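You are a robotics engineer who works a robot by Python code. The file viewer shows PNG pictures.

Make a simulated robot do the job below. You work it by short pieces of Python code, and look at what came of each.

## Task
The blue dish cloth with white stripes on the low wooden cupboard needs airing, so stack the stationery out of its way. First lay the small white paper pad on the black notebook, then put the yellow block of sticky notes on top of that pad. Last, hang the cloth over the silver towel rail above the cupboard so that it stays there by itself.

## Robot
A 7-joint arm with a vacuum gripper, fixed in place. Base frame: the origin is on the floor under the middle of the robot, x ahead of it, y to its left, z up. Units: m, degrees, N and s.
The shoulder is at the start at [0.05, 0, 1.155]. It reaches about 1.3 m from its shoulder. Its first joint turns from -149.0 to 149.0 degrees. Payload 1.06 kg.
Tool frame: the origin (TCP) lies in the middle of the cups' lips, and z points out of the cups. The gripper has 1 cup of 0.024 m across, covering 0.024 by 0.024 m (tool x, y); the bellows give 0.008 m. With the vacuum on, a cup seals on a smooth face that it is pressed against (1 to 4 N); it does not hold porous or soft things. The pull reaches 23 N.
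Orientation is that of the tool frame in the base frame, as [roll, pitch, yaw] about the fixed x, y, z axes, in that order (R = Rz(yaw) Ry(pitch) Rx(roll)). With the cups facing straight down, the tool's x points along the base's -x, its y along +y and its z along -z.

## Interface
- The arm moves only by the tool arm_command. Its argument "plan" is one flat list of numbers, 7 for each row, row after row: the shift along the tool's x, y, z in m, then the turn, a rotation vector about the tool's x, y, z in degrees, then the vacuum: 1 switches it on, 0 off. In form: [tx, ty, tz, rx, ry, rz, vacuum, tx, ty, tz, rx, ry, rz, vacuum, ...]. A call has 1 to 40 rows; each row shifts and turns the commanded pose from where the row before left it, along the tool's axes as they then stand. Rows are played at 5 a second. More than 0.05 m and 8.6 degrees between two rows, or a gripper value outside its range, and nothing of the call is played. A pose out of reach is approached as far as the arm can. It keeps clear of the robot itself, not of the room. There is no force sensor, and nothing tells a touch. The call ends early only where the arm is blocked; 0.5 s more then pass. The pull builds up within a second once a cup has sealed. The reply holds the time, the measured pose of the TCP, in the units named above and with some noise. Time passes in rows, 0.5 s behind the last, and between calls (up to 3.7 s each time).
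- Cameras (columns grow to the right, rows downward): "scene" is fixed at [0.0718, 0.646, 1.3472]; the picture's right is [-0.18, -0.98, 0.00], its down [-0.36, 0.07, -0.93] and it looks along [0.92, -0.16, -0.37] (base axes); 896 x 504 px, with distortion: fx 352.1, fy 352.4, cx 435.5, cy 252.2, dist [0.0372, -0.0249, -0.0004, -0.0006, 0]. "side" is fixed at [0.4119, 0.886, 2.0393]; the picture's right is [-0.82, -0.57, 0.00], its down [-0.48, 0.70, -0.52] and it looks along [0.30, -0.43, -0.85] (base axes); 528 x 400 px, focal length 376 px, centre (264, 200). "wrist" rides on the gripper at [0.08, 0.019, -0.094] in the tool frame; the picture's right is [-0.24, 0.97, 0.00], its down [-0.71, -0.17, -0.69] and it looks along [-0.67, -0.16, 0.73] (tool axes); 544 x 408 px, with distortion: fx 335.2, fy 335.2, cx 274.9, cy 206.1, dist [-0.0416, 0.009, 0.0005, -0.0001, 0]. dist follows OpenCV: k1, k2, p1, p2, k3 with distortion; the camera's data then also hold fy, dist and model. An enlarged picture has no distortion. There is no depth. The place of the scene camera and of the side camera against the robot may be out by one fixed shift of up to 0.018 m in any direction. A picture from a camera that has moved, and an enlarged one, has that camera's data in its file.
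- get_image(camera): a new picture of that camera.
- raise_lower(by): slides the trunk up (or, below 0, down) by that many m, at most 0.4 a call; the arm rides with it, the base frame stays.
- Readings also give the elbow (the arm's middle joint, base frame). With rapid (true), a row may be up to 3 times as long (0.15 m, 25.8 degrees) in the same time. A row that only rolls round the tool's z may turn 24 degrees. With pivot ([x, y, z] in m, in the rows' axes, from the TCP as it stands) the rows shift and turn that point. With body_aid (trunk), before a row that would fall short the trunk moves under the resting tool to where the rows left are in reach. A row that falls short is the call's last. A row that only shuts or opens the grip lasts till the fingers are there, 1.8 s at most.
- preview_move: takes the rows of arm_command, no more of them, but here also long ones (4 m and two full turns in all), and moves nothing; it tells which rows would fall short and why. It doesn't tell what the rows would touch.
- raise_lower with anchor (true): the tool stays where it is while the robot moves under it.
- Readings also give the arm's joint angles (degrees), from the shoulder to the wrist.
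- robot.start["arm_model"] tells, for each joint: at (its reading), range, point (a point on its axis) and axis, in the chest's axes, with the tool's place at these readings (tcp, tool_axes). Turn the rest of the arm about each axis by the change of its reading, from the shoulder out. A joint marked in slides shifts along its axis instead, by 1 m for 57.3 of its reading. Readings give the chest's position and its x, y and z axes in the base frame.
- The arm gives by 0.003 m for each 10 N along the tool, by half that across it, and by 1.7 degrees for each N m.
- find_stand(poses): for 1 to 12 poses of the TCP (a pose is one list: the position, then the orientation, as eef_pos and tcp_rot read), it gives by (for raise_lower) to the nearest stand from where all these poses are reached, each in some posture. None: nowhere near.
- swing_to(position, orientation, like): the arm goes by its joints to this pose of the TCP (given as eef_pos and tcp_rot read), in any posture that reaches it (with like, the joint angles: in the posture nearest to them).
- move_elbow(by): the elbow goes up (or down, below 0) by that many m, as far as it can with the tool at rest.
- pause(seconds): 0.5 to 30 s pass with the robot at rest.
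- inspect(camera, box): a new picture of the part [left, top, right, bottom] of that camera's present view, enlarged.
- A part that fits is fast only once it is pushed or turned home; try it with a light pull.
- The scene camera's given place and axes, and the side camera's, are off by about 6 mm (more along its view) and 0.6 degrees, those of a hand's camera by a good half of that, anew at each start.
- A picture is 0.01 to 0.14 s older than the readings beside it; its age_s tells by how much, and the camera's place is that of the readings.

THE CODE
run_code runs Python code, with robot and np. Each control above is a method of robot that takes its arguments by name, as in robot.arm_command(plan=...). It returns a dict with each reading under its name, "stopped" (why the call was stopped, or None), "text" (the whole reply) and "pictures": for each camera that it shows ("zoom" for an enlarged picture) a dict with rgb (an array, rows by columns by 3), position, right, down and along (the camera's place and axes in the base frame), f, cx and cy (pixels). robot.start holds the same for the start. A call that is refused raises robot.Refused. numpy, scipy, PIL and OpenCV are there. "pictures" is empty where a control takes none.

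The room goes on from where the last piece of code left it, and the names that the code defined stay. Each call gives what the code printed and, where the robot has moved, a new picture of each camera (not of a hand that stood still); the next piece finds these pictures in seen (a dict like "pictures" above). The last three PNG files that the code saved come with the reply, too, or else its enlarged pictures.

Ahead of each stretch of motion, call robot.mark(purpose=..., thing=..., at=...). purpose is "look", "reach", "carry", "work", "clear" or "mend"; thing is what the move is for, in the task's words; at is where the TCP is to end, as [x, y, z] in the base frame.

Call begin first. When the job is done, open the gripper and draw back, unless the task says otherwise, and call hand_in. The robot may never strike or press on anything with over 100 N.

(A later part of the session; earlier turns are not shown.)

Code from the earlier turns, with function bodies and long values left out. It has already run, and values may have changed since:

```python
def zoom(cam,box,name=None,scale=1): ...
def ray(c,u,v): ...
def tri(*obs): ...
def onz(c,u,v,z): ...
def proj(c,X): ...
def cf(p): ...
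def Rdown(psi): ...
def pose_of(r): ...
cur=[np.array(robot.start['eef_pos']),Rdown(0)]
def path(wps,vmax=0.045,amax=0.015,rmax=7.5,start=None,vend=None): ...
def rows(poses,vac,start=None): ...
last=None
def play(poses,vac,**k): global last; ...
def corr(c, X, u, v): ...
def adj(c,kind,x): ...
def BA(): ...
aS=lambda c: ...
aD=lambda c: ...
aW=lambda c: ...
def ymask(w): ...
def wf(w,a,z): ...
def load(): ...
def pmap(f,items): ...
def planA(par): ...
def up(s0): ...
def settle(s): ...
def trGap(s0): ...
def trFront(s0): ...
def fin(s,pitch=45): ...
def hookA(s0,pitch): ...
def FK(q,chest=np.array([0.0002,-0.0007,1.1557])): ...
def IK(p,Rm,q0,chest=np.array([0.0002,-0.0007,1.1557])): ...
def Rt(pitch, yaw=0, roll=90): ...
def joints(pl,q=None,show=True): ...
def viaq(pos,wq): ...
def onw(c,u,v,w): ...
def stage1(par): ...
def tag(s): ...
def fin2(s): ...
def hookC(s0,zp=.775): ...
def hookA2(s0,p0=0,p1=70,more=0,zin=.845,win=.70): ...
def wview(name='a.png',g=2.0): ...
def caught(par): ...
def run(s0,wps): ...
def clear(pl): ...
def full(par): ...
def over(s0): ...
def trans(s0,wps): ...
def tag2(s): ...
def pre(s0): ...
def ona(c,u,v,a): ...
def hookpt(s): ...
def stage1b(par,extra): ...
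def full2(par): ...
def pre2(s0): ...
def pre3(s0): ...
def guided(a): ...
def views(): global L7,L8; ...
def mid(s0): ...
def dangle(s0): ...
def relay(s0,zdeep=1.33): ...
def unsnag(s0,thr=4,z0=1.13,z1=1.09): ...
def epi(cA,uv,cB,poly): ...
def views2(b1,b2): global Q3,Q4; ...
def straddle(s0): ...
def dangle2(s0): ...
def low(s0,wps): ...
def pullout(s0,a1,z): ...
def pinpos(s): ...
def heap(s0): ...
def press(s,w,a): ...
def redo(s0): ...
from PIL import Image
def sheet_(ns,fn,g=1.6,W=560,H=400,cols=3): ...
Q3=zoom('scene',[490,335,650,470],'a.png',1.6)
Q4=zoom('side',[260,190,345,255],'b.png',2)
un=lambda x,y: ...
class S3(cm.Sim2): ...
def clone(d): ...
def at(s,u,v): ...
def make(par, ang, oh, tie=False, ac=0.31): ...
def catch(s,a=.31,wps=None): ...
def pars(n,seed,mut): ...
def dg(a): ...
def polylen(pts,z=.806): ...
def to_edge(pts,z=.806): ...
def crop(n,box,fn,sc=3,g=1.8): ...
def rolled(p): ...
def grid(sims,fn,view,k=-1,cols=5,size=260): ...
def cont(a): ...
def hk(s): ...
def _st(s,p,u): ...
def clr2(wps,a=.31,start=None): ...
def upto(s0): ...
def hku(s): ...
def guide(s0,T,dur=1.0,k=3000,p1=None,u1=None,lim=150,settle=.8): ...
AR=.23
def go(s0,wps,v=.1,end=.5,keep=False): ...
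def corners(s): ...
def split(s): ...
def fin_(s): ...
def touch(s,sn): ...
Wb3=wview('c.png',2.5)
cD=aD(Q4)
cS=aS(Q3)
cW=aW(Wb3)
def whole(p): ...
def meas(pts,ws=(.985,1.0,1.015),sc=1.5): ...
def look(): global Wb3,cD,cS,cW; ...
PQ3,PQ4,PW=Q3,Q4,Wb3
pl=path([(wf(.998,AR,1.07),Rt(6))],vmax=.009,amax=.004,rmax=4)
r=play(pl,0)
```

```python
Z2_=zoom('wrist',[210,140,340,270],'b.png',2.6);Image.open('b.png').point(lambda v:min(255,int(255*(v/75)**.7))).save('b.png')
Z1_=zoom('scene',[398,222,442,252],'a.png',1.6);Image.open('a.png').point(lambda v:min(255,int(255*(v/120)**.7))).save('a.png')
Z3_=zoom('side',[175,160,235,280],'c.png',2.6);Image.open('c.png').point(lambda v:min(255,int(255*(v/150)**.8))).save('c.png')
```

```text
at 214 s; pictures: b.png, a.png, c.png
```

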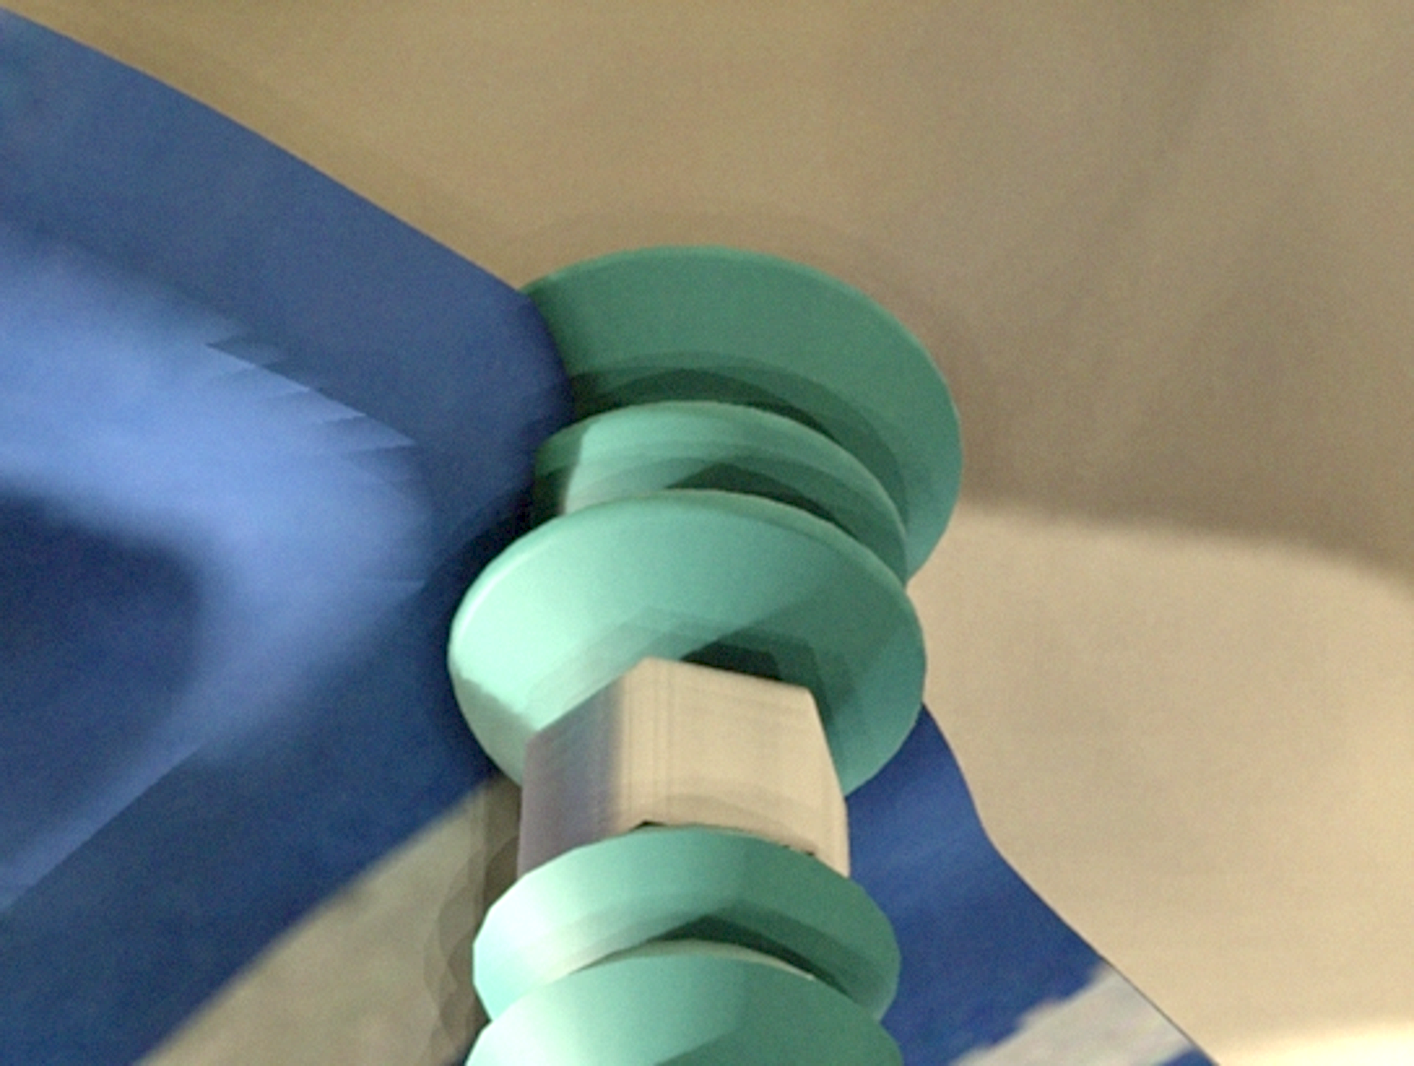

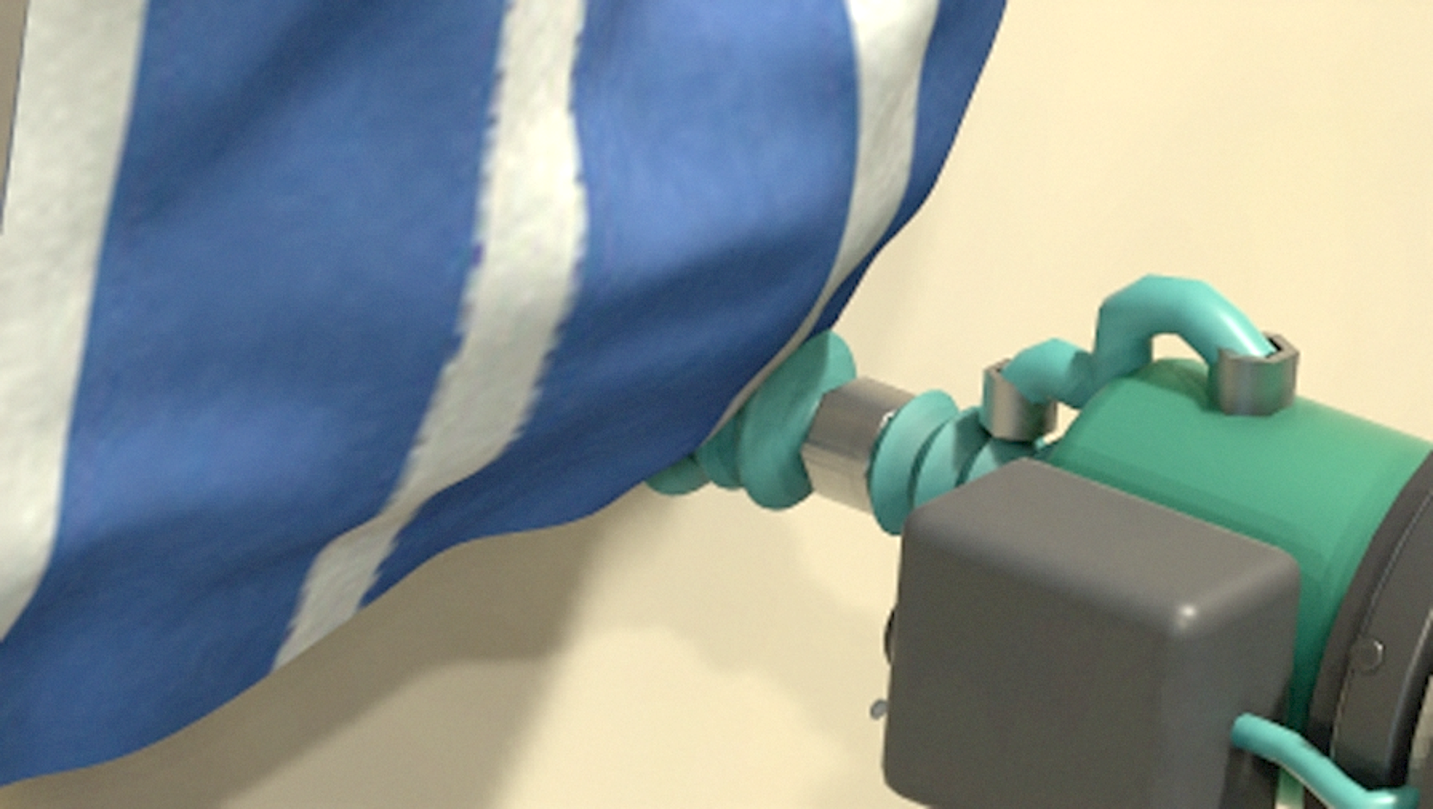

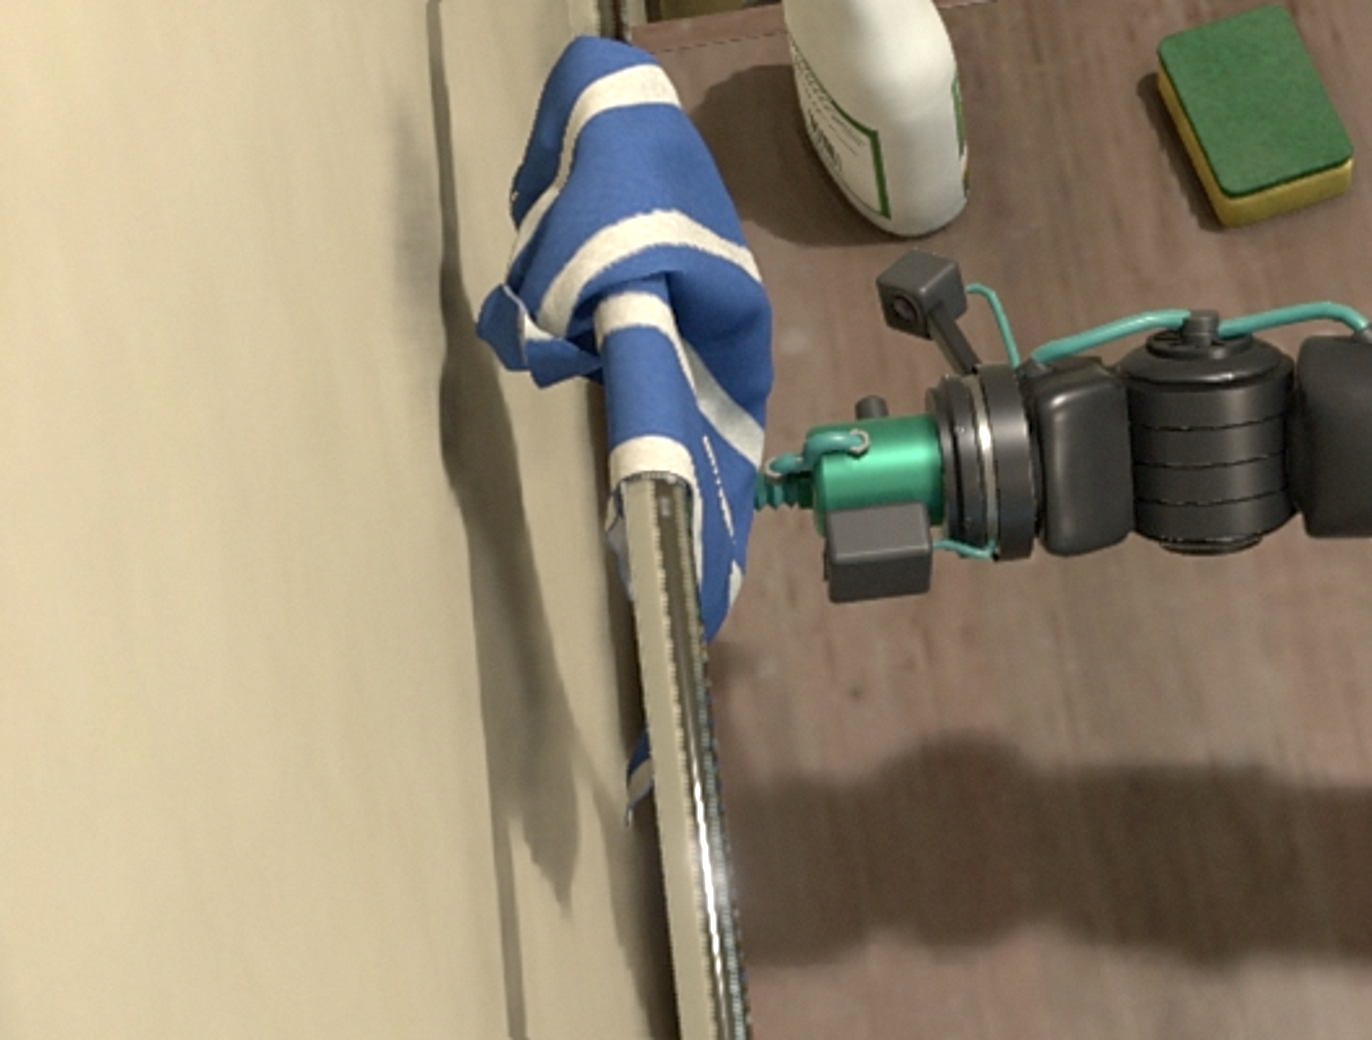

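```python
cWp=aW(PW);cW=aW(Wb3);cS=aS(Q3);cSp=aS(PQ3);cDp=aD(PQ4);cD=aD(Q4)
c14=dict(cWp);c14['position']=np.array(cWp['position'])+wf(-.0024,.0008,.0308)
X,e=tri((c14,293,45),(cWp,208,62));print('RR before',np.round(cf(X),3),e)
for w in (1.03,1.04,1.045):print(w,'RR z1.14',np.round(onw(c14,293,45,w),3),'z1.11',np.round(onw(cWp,208,62,w),3),'now',np.round(onw(cW,57,66,w),3))
print('RL now',[np.round(onw(cS,412/1.5,392/1.5,w),3).tolist() for w in(.99,1.0,1.01)])
X,e=tri((cWp,411,294),(cSp,403/1.5,743/1.5));print('FL before',np.round(cf(X),3),e)
Z4_=zoom('scene',[365,200,445,265],'a.png',1.6);Image.open('a.png').point(lambda v:min(255,int(255*(v/130)**.7))).save('a.png')
X,e=tri((cW,355,286),(aD(Z3_),628/2.6,826/2.6));print('FL now',np.round(cf(X),3),e)
# overlay of before and now, side camera
A_=np.array(PQ4['rgb'],float).mean(2);B_=np.array(Q4['rgb'],float).mean(2)
Image.fromarray(np.clip(np.dstack([A_,B_,B_])*1.8,0,255).astype('uint8')).resize((1320,1000),Image.BICUBIC).save('b.png')
A_=np.array(PQ3['rgb'],float).mean(2);B_=np.array(Q3['rgb'],float).mean(2)
Image.fromarray(np.clip(np.dstack([A_,B_,B_])*1.8,0,255).astype('uint8')).resize((1344,759),Image.BICUBIC).save('c.png')
```

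```text
RR before [1.023 0.272 1.128] [0.00016858551406826158, 0.00016858551406820805]
1.03 RR z1.14 [1.03  0.27  1.129] z1.11 [1.03  0.27  1.131] now [1.03  0.283 1.151]
1.04 RR z1.14 [1.04  0.267 1.131] z1.11 [1.04  0.267 1.135] now [1.04  0.281 1.16 ]
1.045 RR z1.14 [1.045 0.265 1.131] z1.11 [1.045 0.266 1.137] now [1.045 0.28  1.165]
RL now [[0.99, 0.126, 1.182], [1.0, 0.137, 1.179], [1.01, 0.148, 1.175]]
FL before [1.01  0.135 1.057] [0.0005128452763823826, 0.0005128452763822781]
FL now [1.023 0.124 1.047] [0.0026019745253535206, 0.0026019745253533194]
at 214 s; pictures: a.png, b.png, c.png
```

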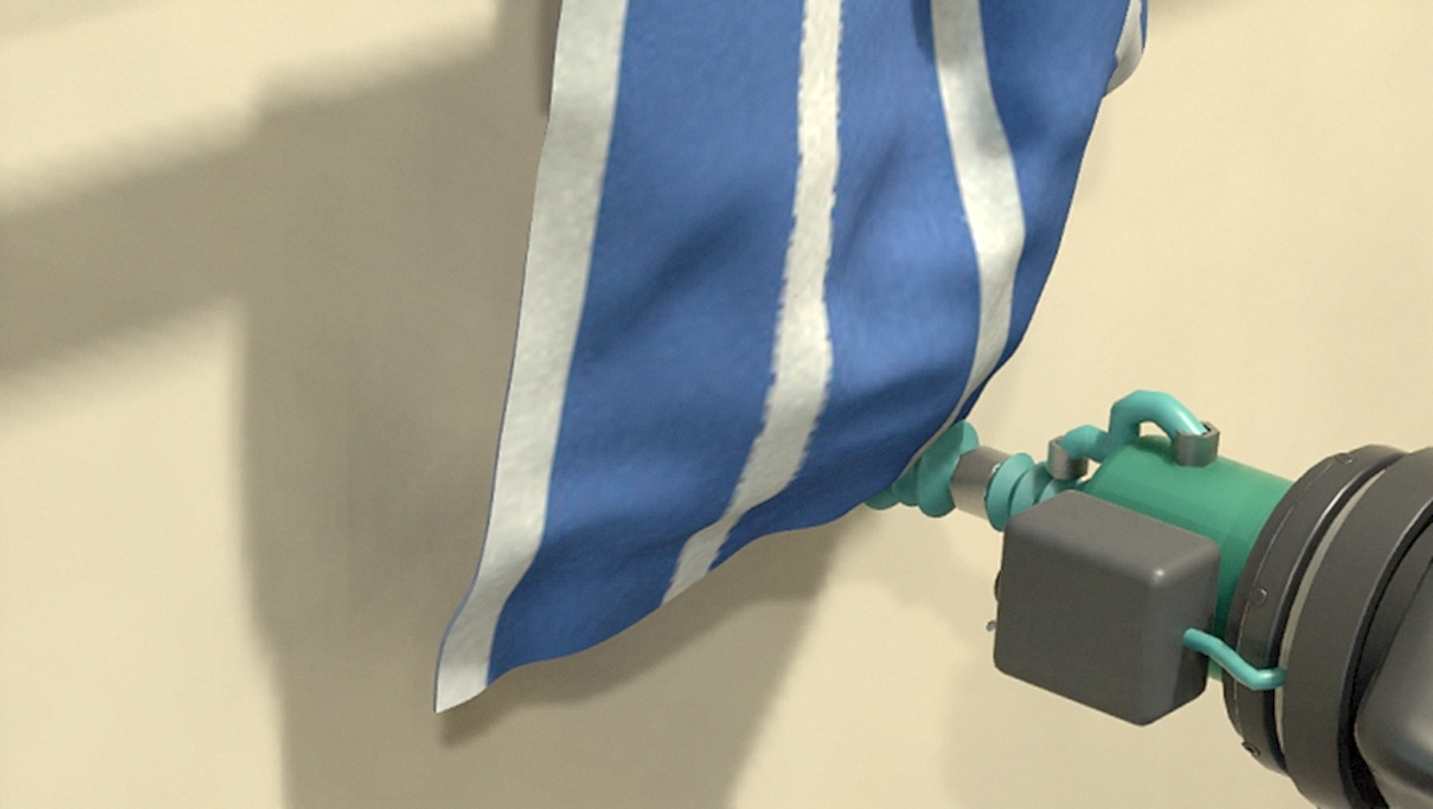

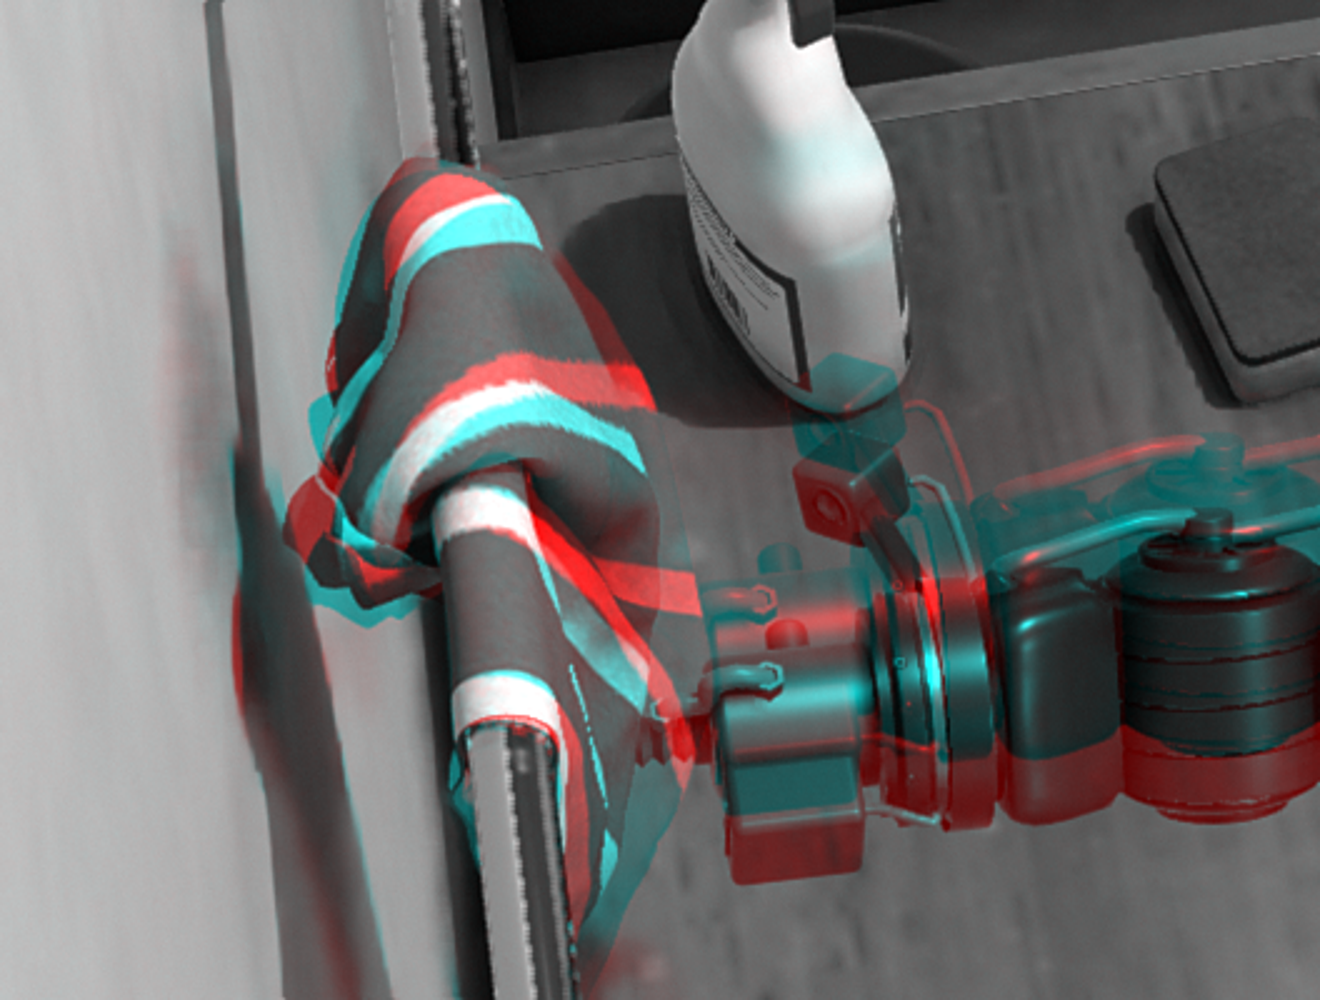

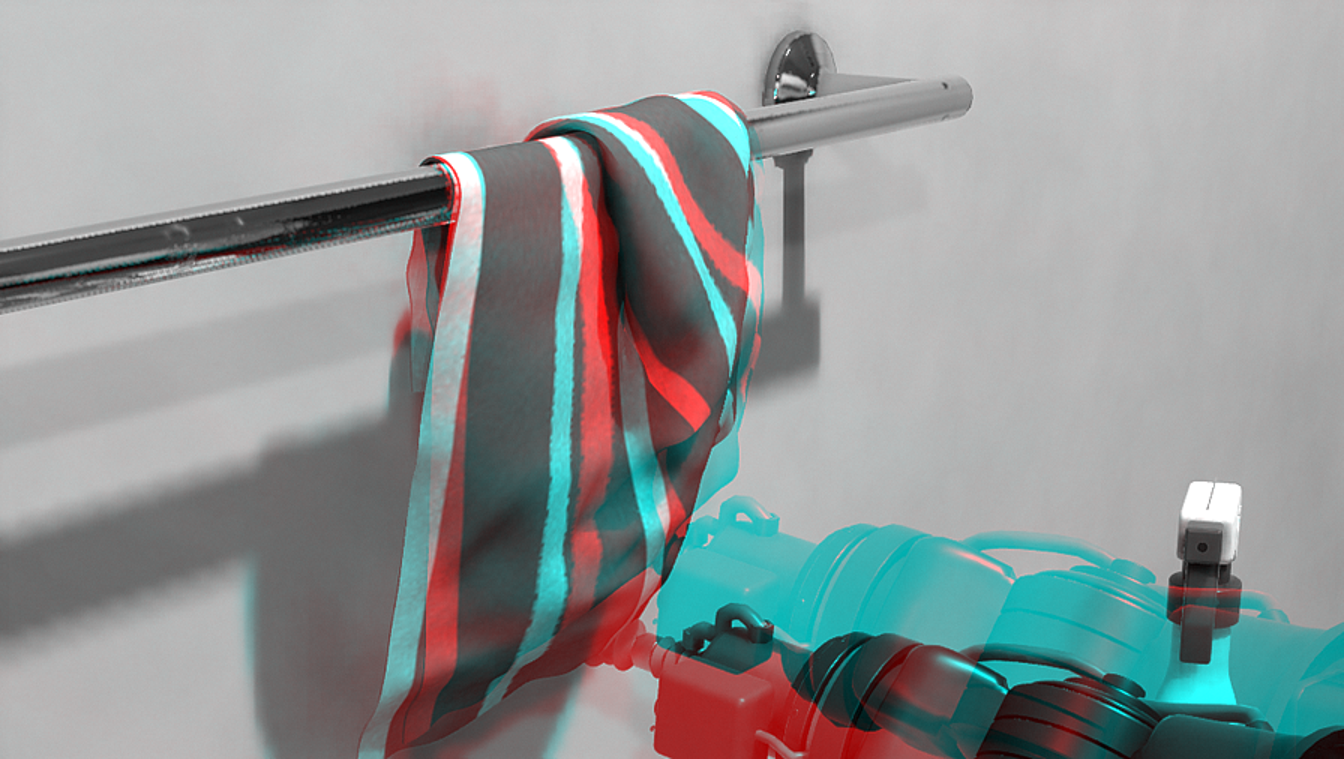

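```python
import inspect as _i
look()
print(cur)
```

```text
[array([0.8683, 0.5431, 1.07  ]), array([[ 0.7071,  0.0739,  0.7032],
       [-0.7071,  0.0739,  0.7032],
       [ 0.    , -0.9945,  0.1045]])]
at 214 s; pictures: c.png, b.png, a.png
```

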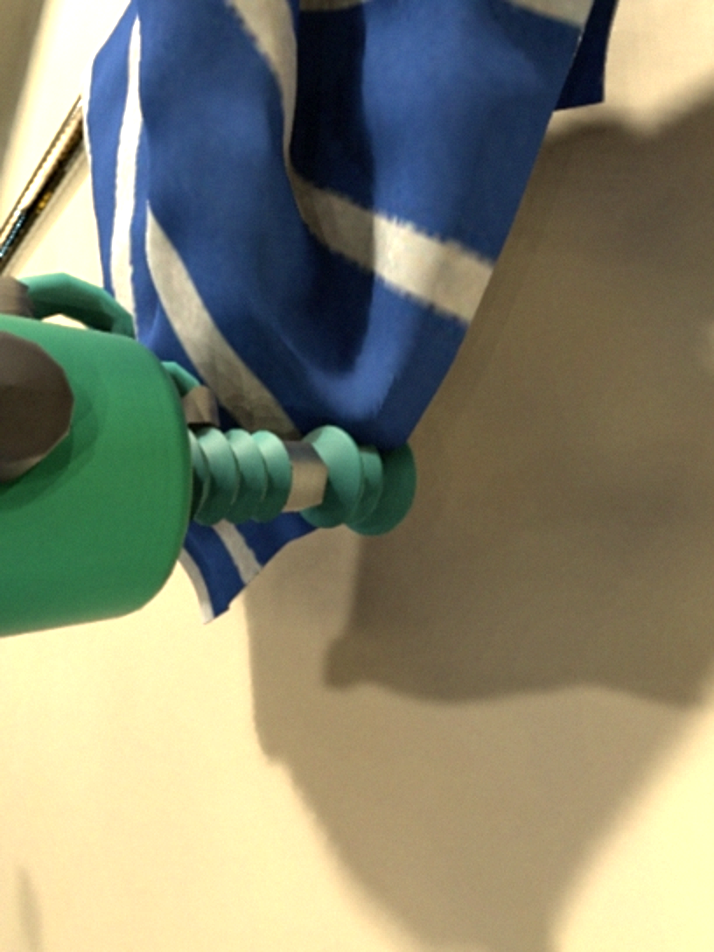

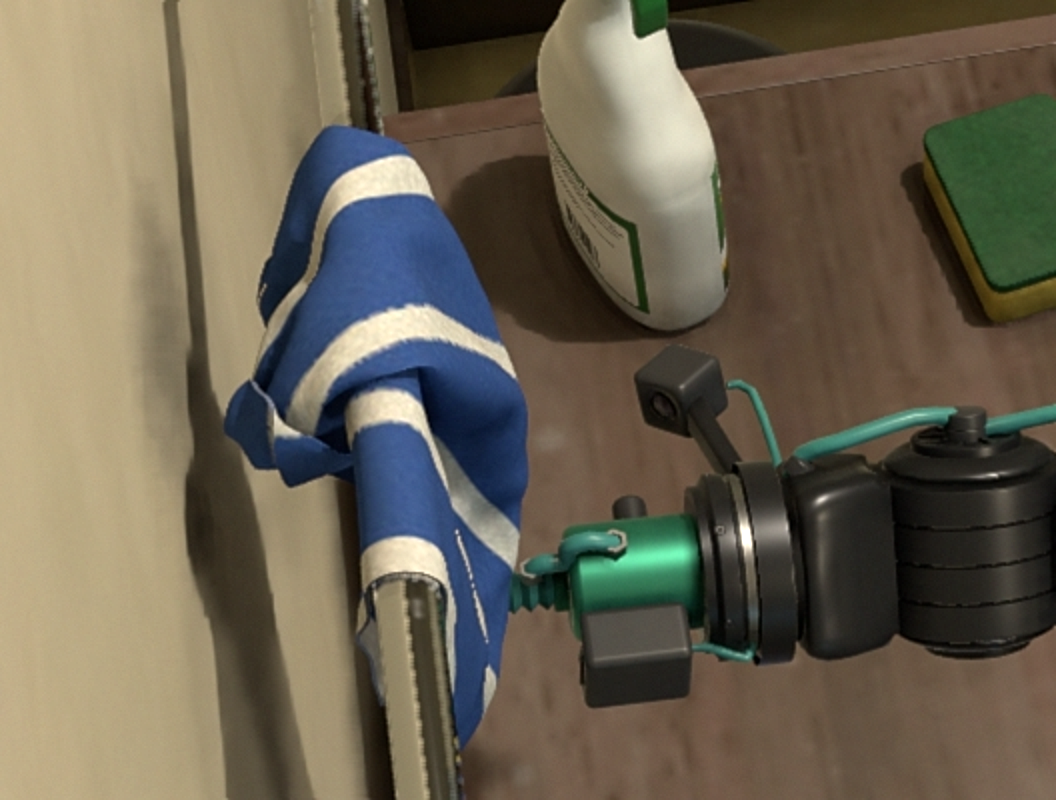

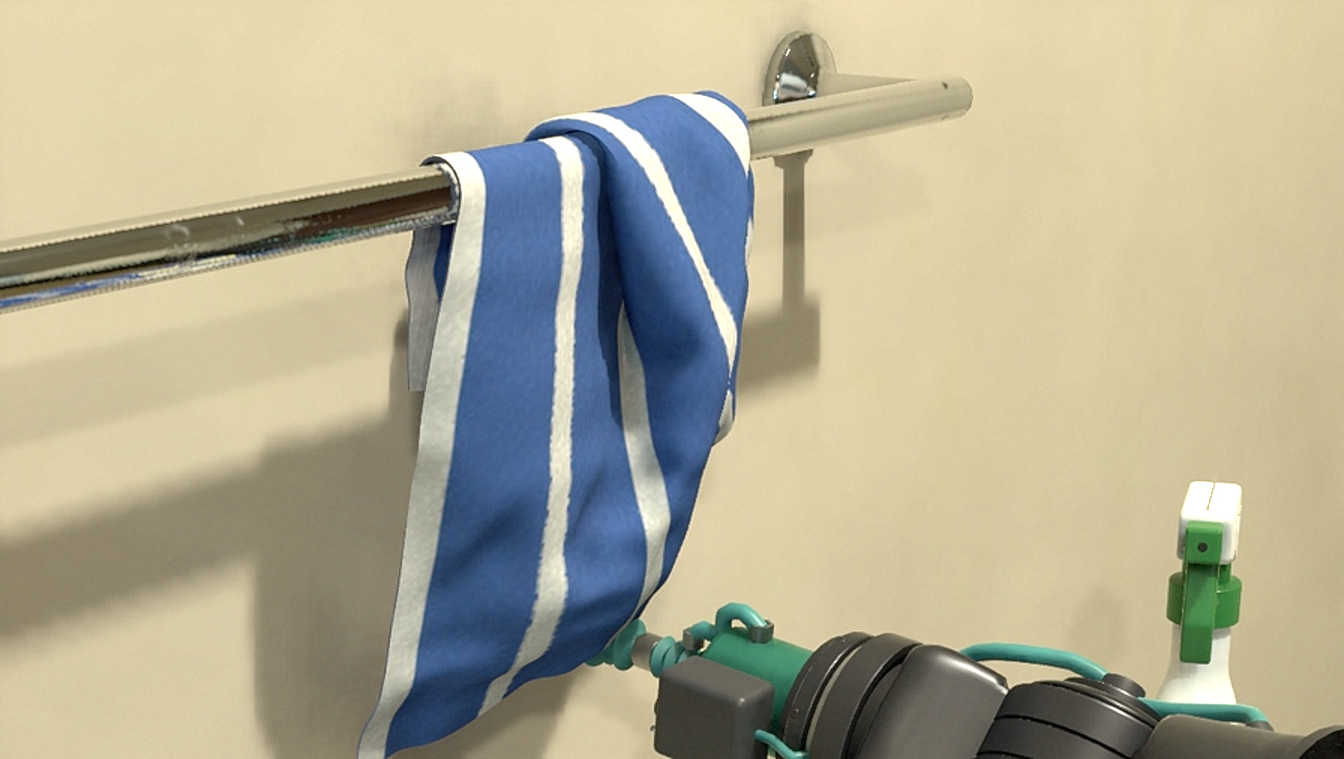

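```python
z1=zoom('wrist',[230,160,320,250],'c.png',1.5)
z2=zoom('scene',[405,215,445,255],'a.png',1.5)
print(z1['rgb'].shape,z2['rgb'].shape)
```

```text
(410, 544, 3) (506, 896, 3)
at 214 s; pictures: c.png, a.png
```

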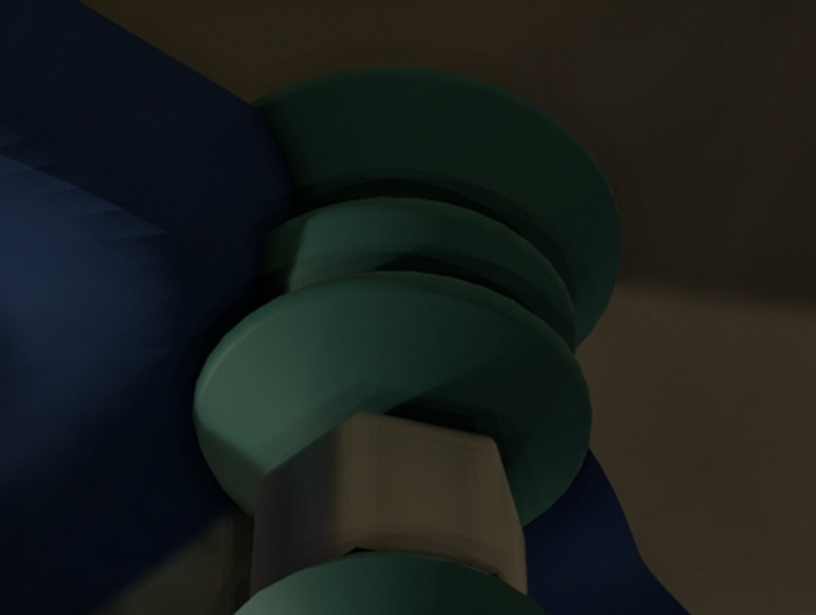

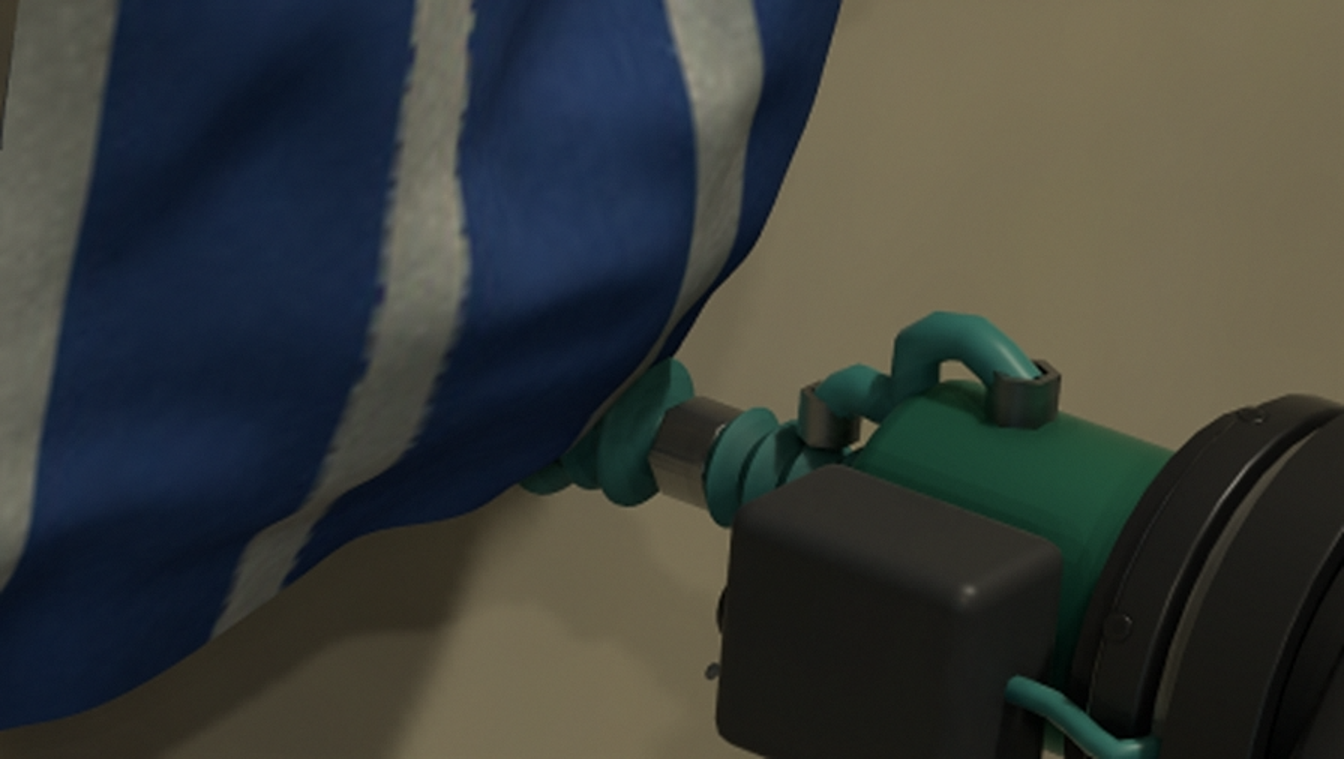

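```python
def br(z,name,g=.7,top=150,rot=0,sc=1.5):
    a=z['rgb']
    if rot: a=np.rot90(a,rot)
    im=Image.fromarray(np.ascontiguousarray(a)); im=im.resize((int(im.width*sc),int(im.height*sc)),Image.BICUBIC)
    im.point(lambda v:min(255,int(255*(v/top)**g))).save(name)
z1=zoom('wrist',[0,30,280,400]);br(z1,'c.png',.7,130,-1,2)
z2=zoom('scene',[400,148,455,222]);br(z2,'a.png',.7,140,0,1.6)
z3=zoom('side',[183,158,223,238]);br(z3,'b.png',.7,170,0,2.4)
```

```text
at 214 s; pictures: c.png, a.png, b.png
```

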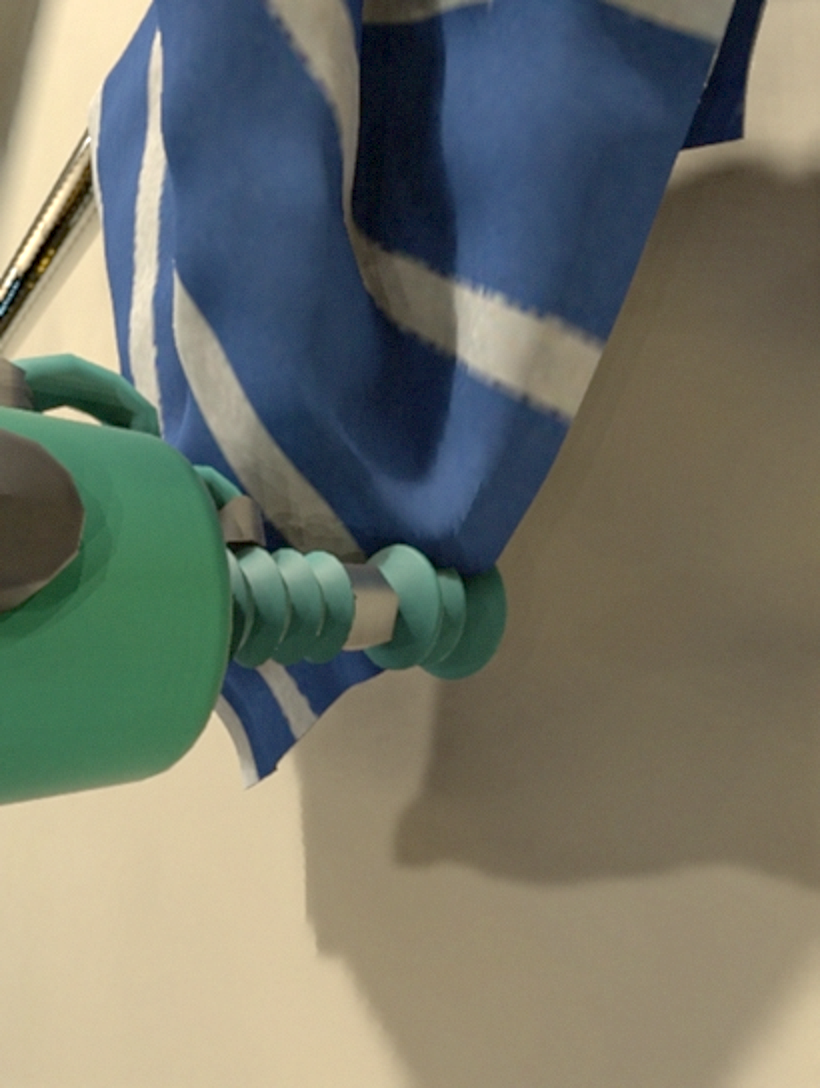

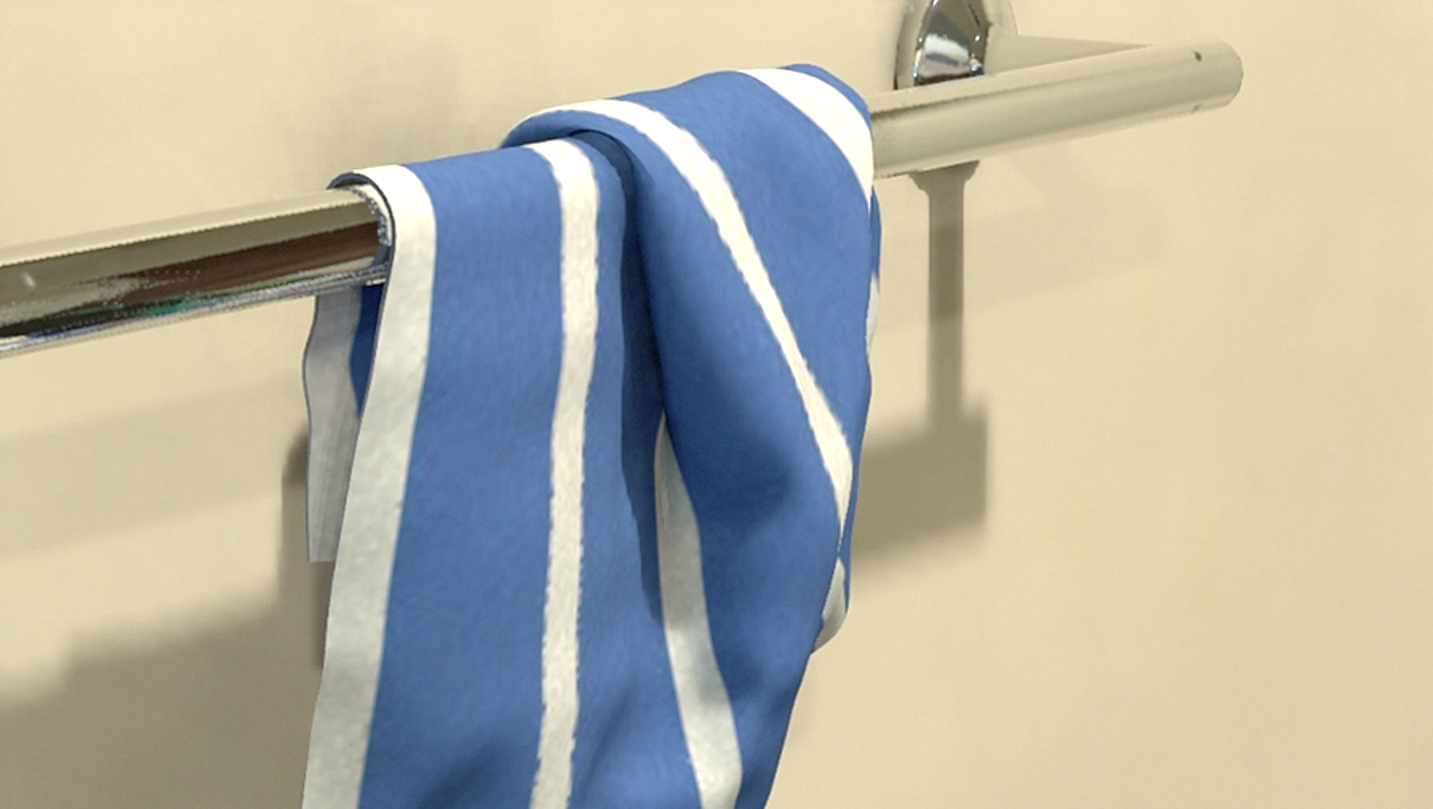

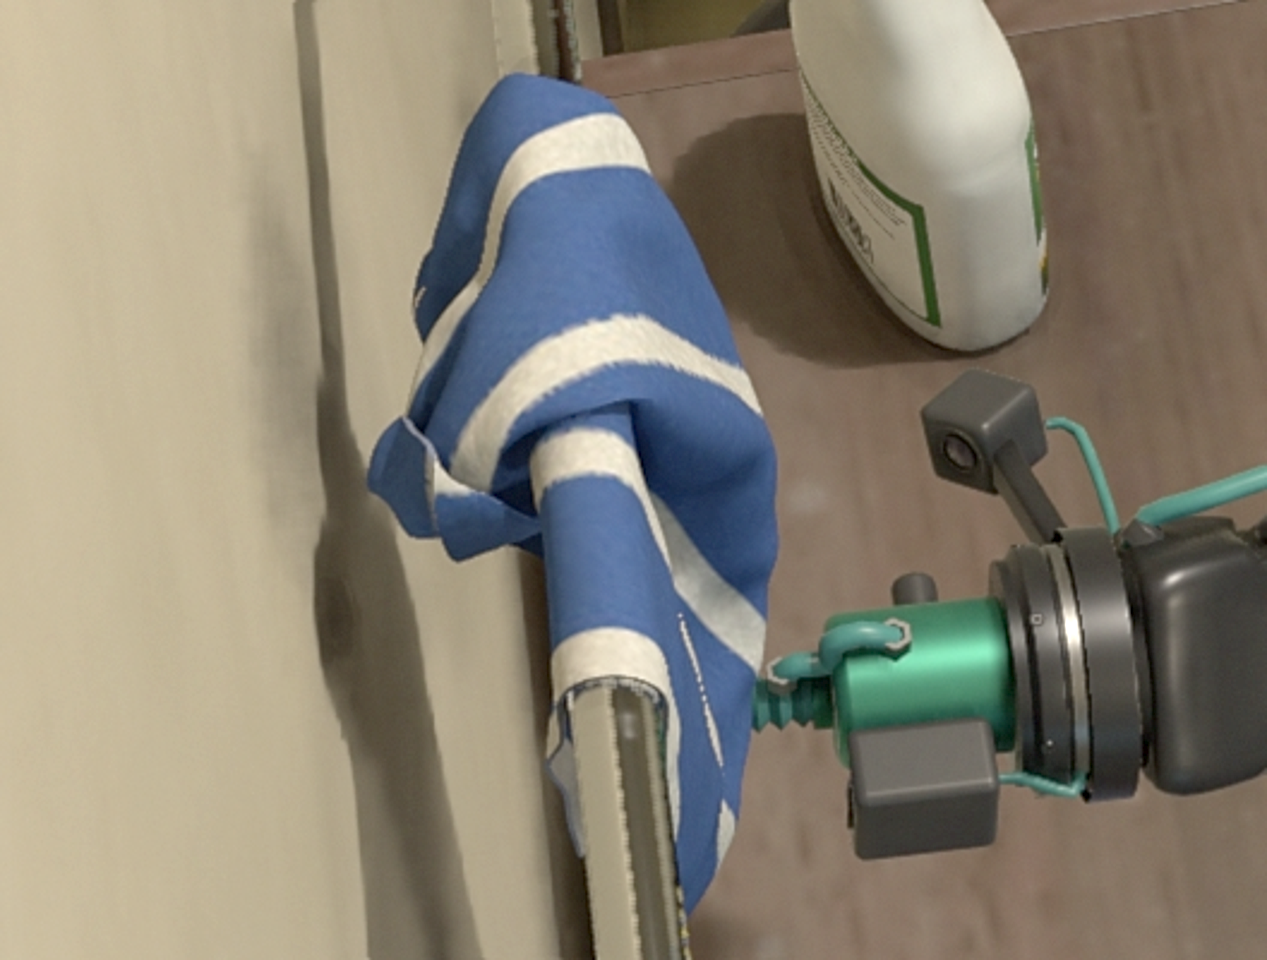

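```python
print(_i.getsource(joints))
pl=path([(wf(1.014,AR,1.083),Rt(-5)),(wf(1.034,AR,1.092),Rt(-18))],vmax=0.014,amax=0.007,rmax=4.5)
print(len(pl),clear(pl));joints(pl,True)
r=robot.preview_move(plan=rows(pl,0));print(r['text'])
```

```text
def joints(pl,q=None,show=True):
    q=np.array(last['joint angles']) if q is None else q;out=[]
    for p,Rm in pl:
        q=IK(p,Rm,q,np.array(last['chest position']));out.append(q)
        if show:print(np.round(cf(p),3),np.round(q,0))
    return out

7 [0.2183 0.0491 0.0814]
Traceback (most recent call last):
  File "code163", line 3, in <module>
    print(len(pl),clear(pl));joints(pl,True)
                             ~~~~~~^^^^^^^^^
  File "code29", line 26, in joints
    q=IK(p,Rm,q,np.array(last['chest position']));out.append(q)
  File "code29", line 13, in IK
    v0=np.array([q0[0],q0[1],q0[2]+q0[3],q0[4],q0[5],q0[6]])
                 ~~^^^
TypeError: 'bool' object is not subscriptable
at 214 s; pictures: none, as the robot has not moved
```

```python
joints(pl)
r=robot.preview_move(plan=rows(pl,0));print(r['text']);print(last['chest position'])
```

```text
[1.001 0.23  1.073] [-31.  83.  10.   9. -53.  18. -38.]
[1.007 0.23  1.078] [-31.  84.  10.   9. -69.  15. -22.]
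[1.013 0.23  1.082] [-31.  86.  10.   9. -89.  14.  -2.]
[1.019 0.23  1.086] [ -31.   87.   10.    9. -110.   15.   19.]
[1.025 0.23  1.089] [ -31.   88.   11.    9. -127.   17.   36.]
[1.031 0.23  1.091] [ -32.   89.   11.    9. -140.   20.   48.]
[1.034 0.23  1.092] [ -32.   90.   11.    9. -144.   22.   52.]
every row is in reach
[0.0002, -0.0005, 1.1557]
at 214 s; pictures: scene, wrist, side
```

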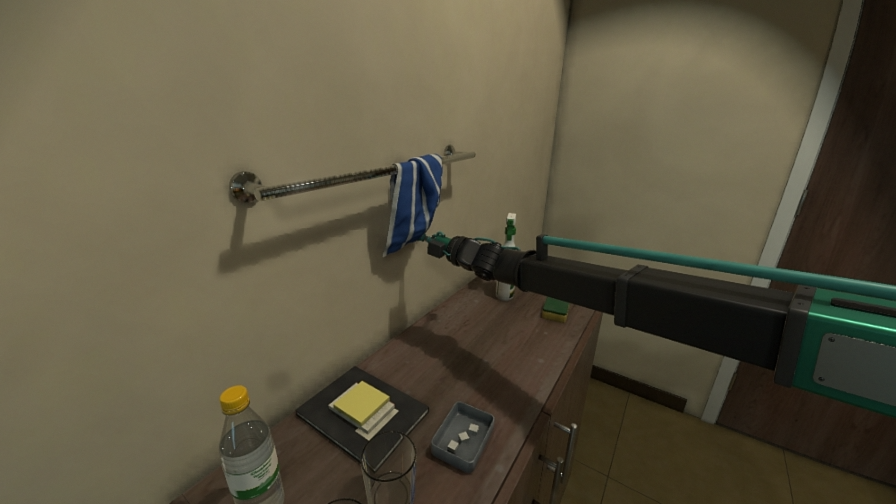

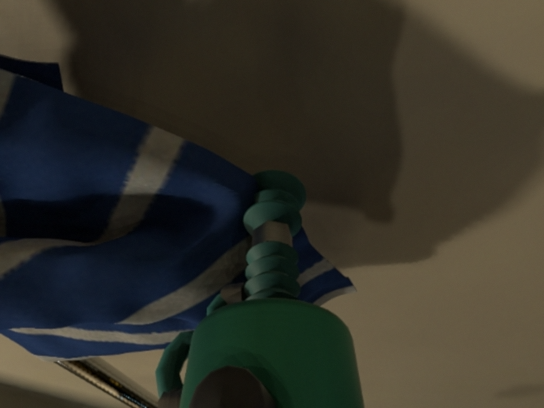

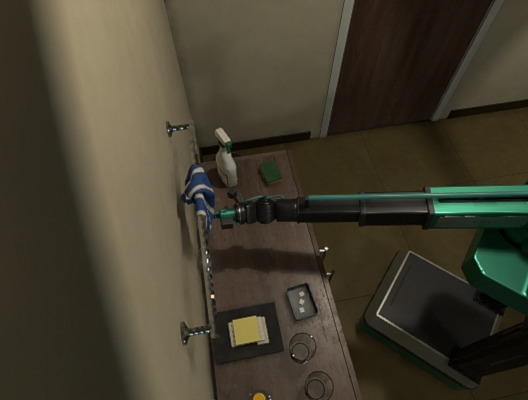

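```python
print([ (j['range']) for j in robot.start['arm_model']['joints']] if 'joints' in robot.start['arm_model'] else robot.start['arm_model'])
pl=path([(wf(1.014,AR,1.083),Rt(-5)),(wf(1.034,AR,1.092),Rt(-17))],vmax=0.010,amax=0.005,rmax=3)
robot.mark(purpose='mend',thing='blue dish cloth',at=list(map(float,pl[-1][0])))
r=play(pl,0)
look()
z1=zoom('wrist',[200,130,350,280]);br(z1,'d.png',.7,110,-1,1.8)
```

```text
{'at': [25.28, 100.76, 13.36, 10.87, 0.0, -100.76, -25.28], 'range': [[-147.0, 147.0], [38.0, 138.0], [0.0, 18.0], [0.0, 18.0], [-164.0, 164.0], [-115.0, 115.0], [-172.0, 172.0]], 'point': [[0.05, 0.0, -0.1299], [0.05, 0.0, 0.0001], [0.577, -0.2489, 0.1108], [0.7633, -0.3369, 0.15], [0.7633, -0.3369, 0.15], [0.8521, -0.3788, 0.1686], [0.8521, -0.3788, 0.1036]], 'axis': [[0.0, 0.0, -1.0], [-0.4271, -0.9042, 0.0], [0.8883, -0.4196, 0.1867], [0.8883, -0.4196, 0.1867], [0.8883, -0.4196, 0.1867], [-0.4271, -0.9042, 0.0], [0.0, 0.0, -1.0]], 'slides': [False, False, True, True, False, False, False], 'tcp': [0.8521, -0.3789, -0.0244], 'tool_axes': [[-1.0, 0.0001, 0.0], [0.0001, 1.0, 0.0], [0.0, 0.0, -1.0]]}
n 9 stopped None pos [0.8947 0.5683 1.0934] err [ 0.0009 -0.0002  0.0014] ang 0.1 joints [-31.5, 89.6, 10.3, 10.2, -141.8, 21.3, 49.7] chest [0.0002, -0.0005, 1.1557]
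at 216 s; pictures: scene, wrist, side, b.png, a.png, d.png
```

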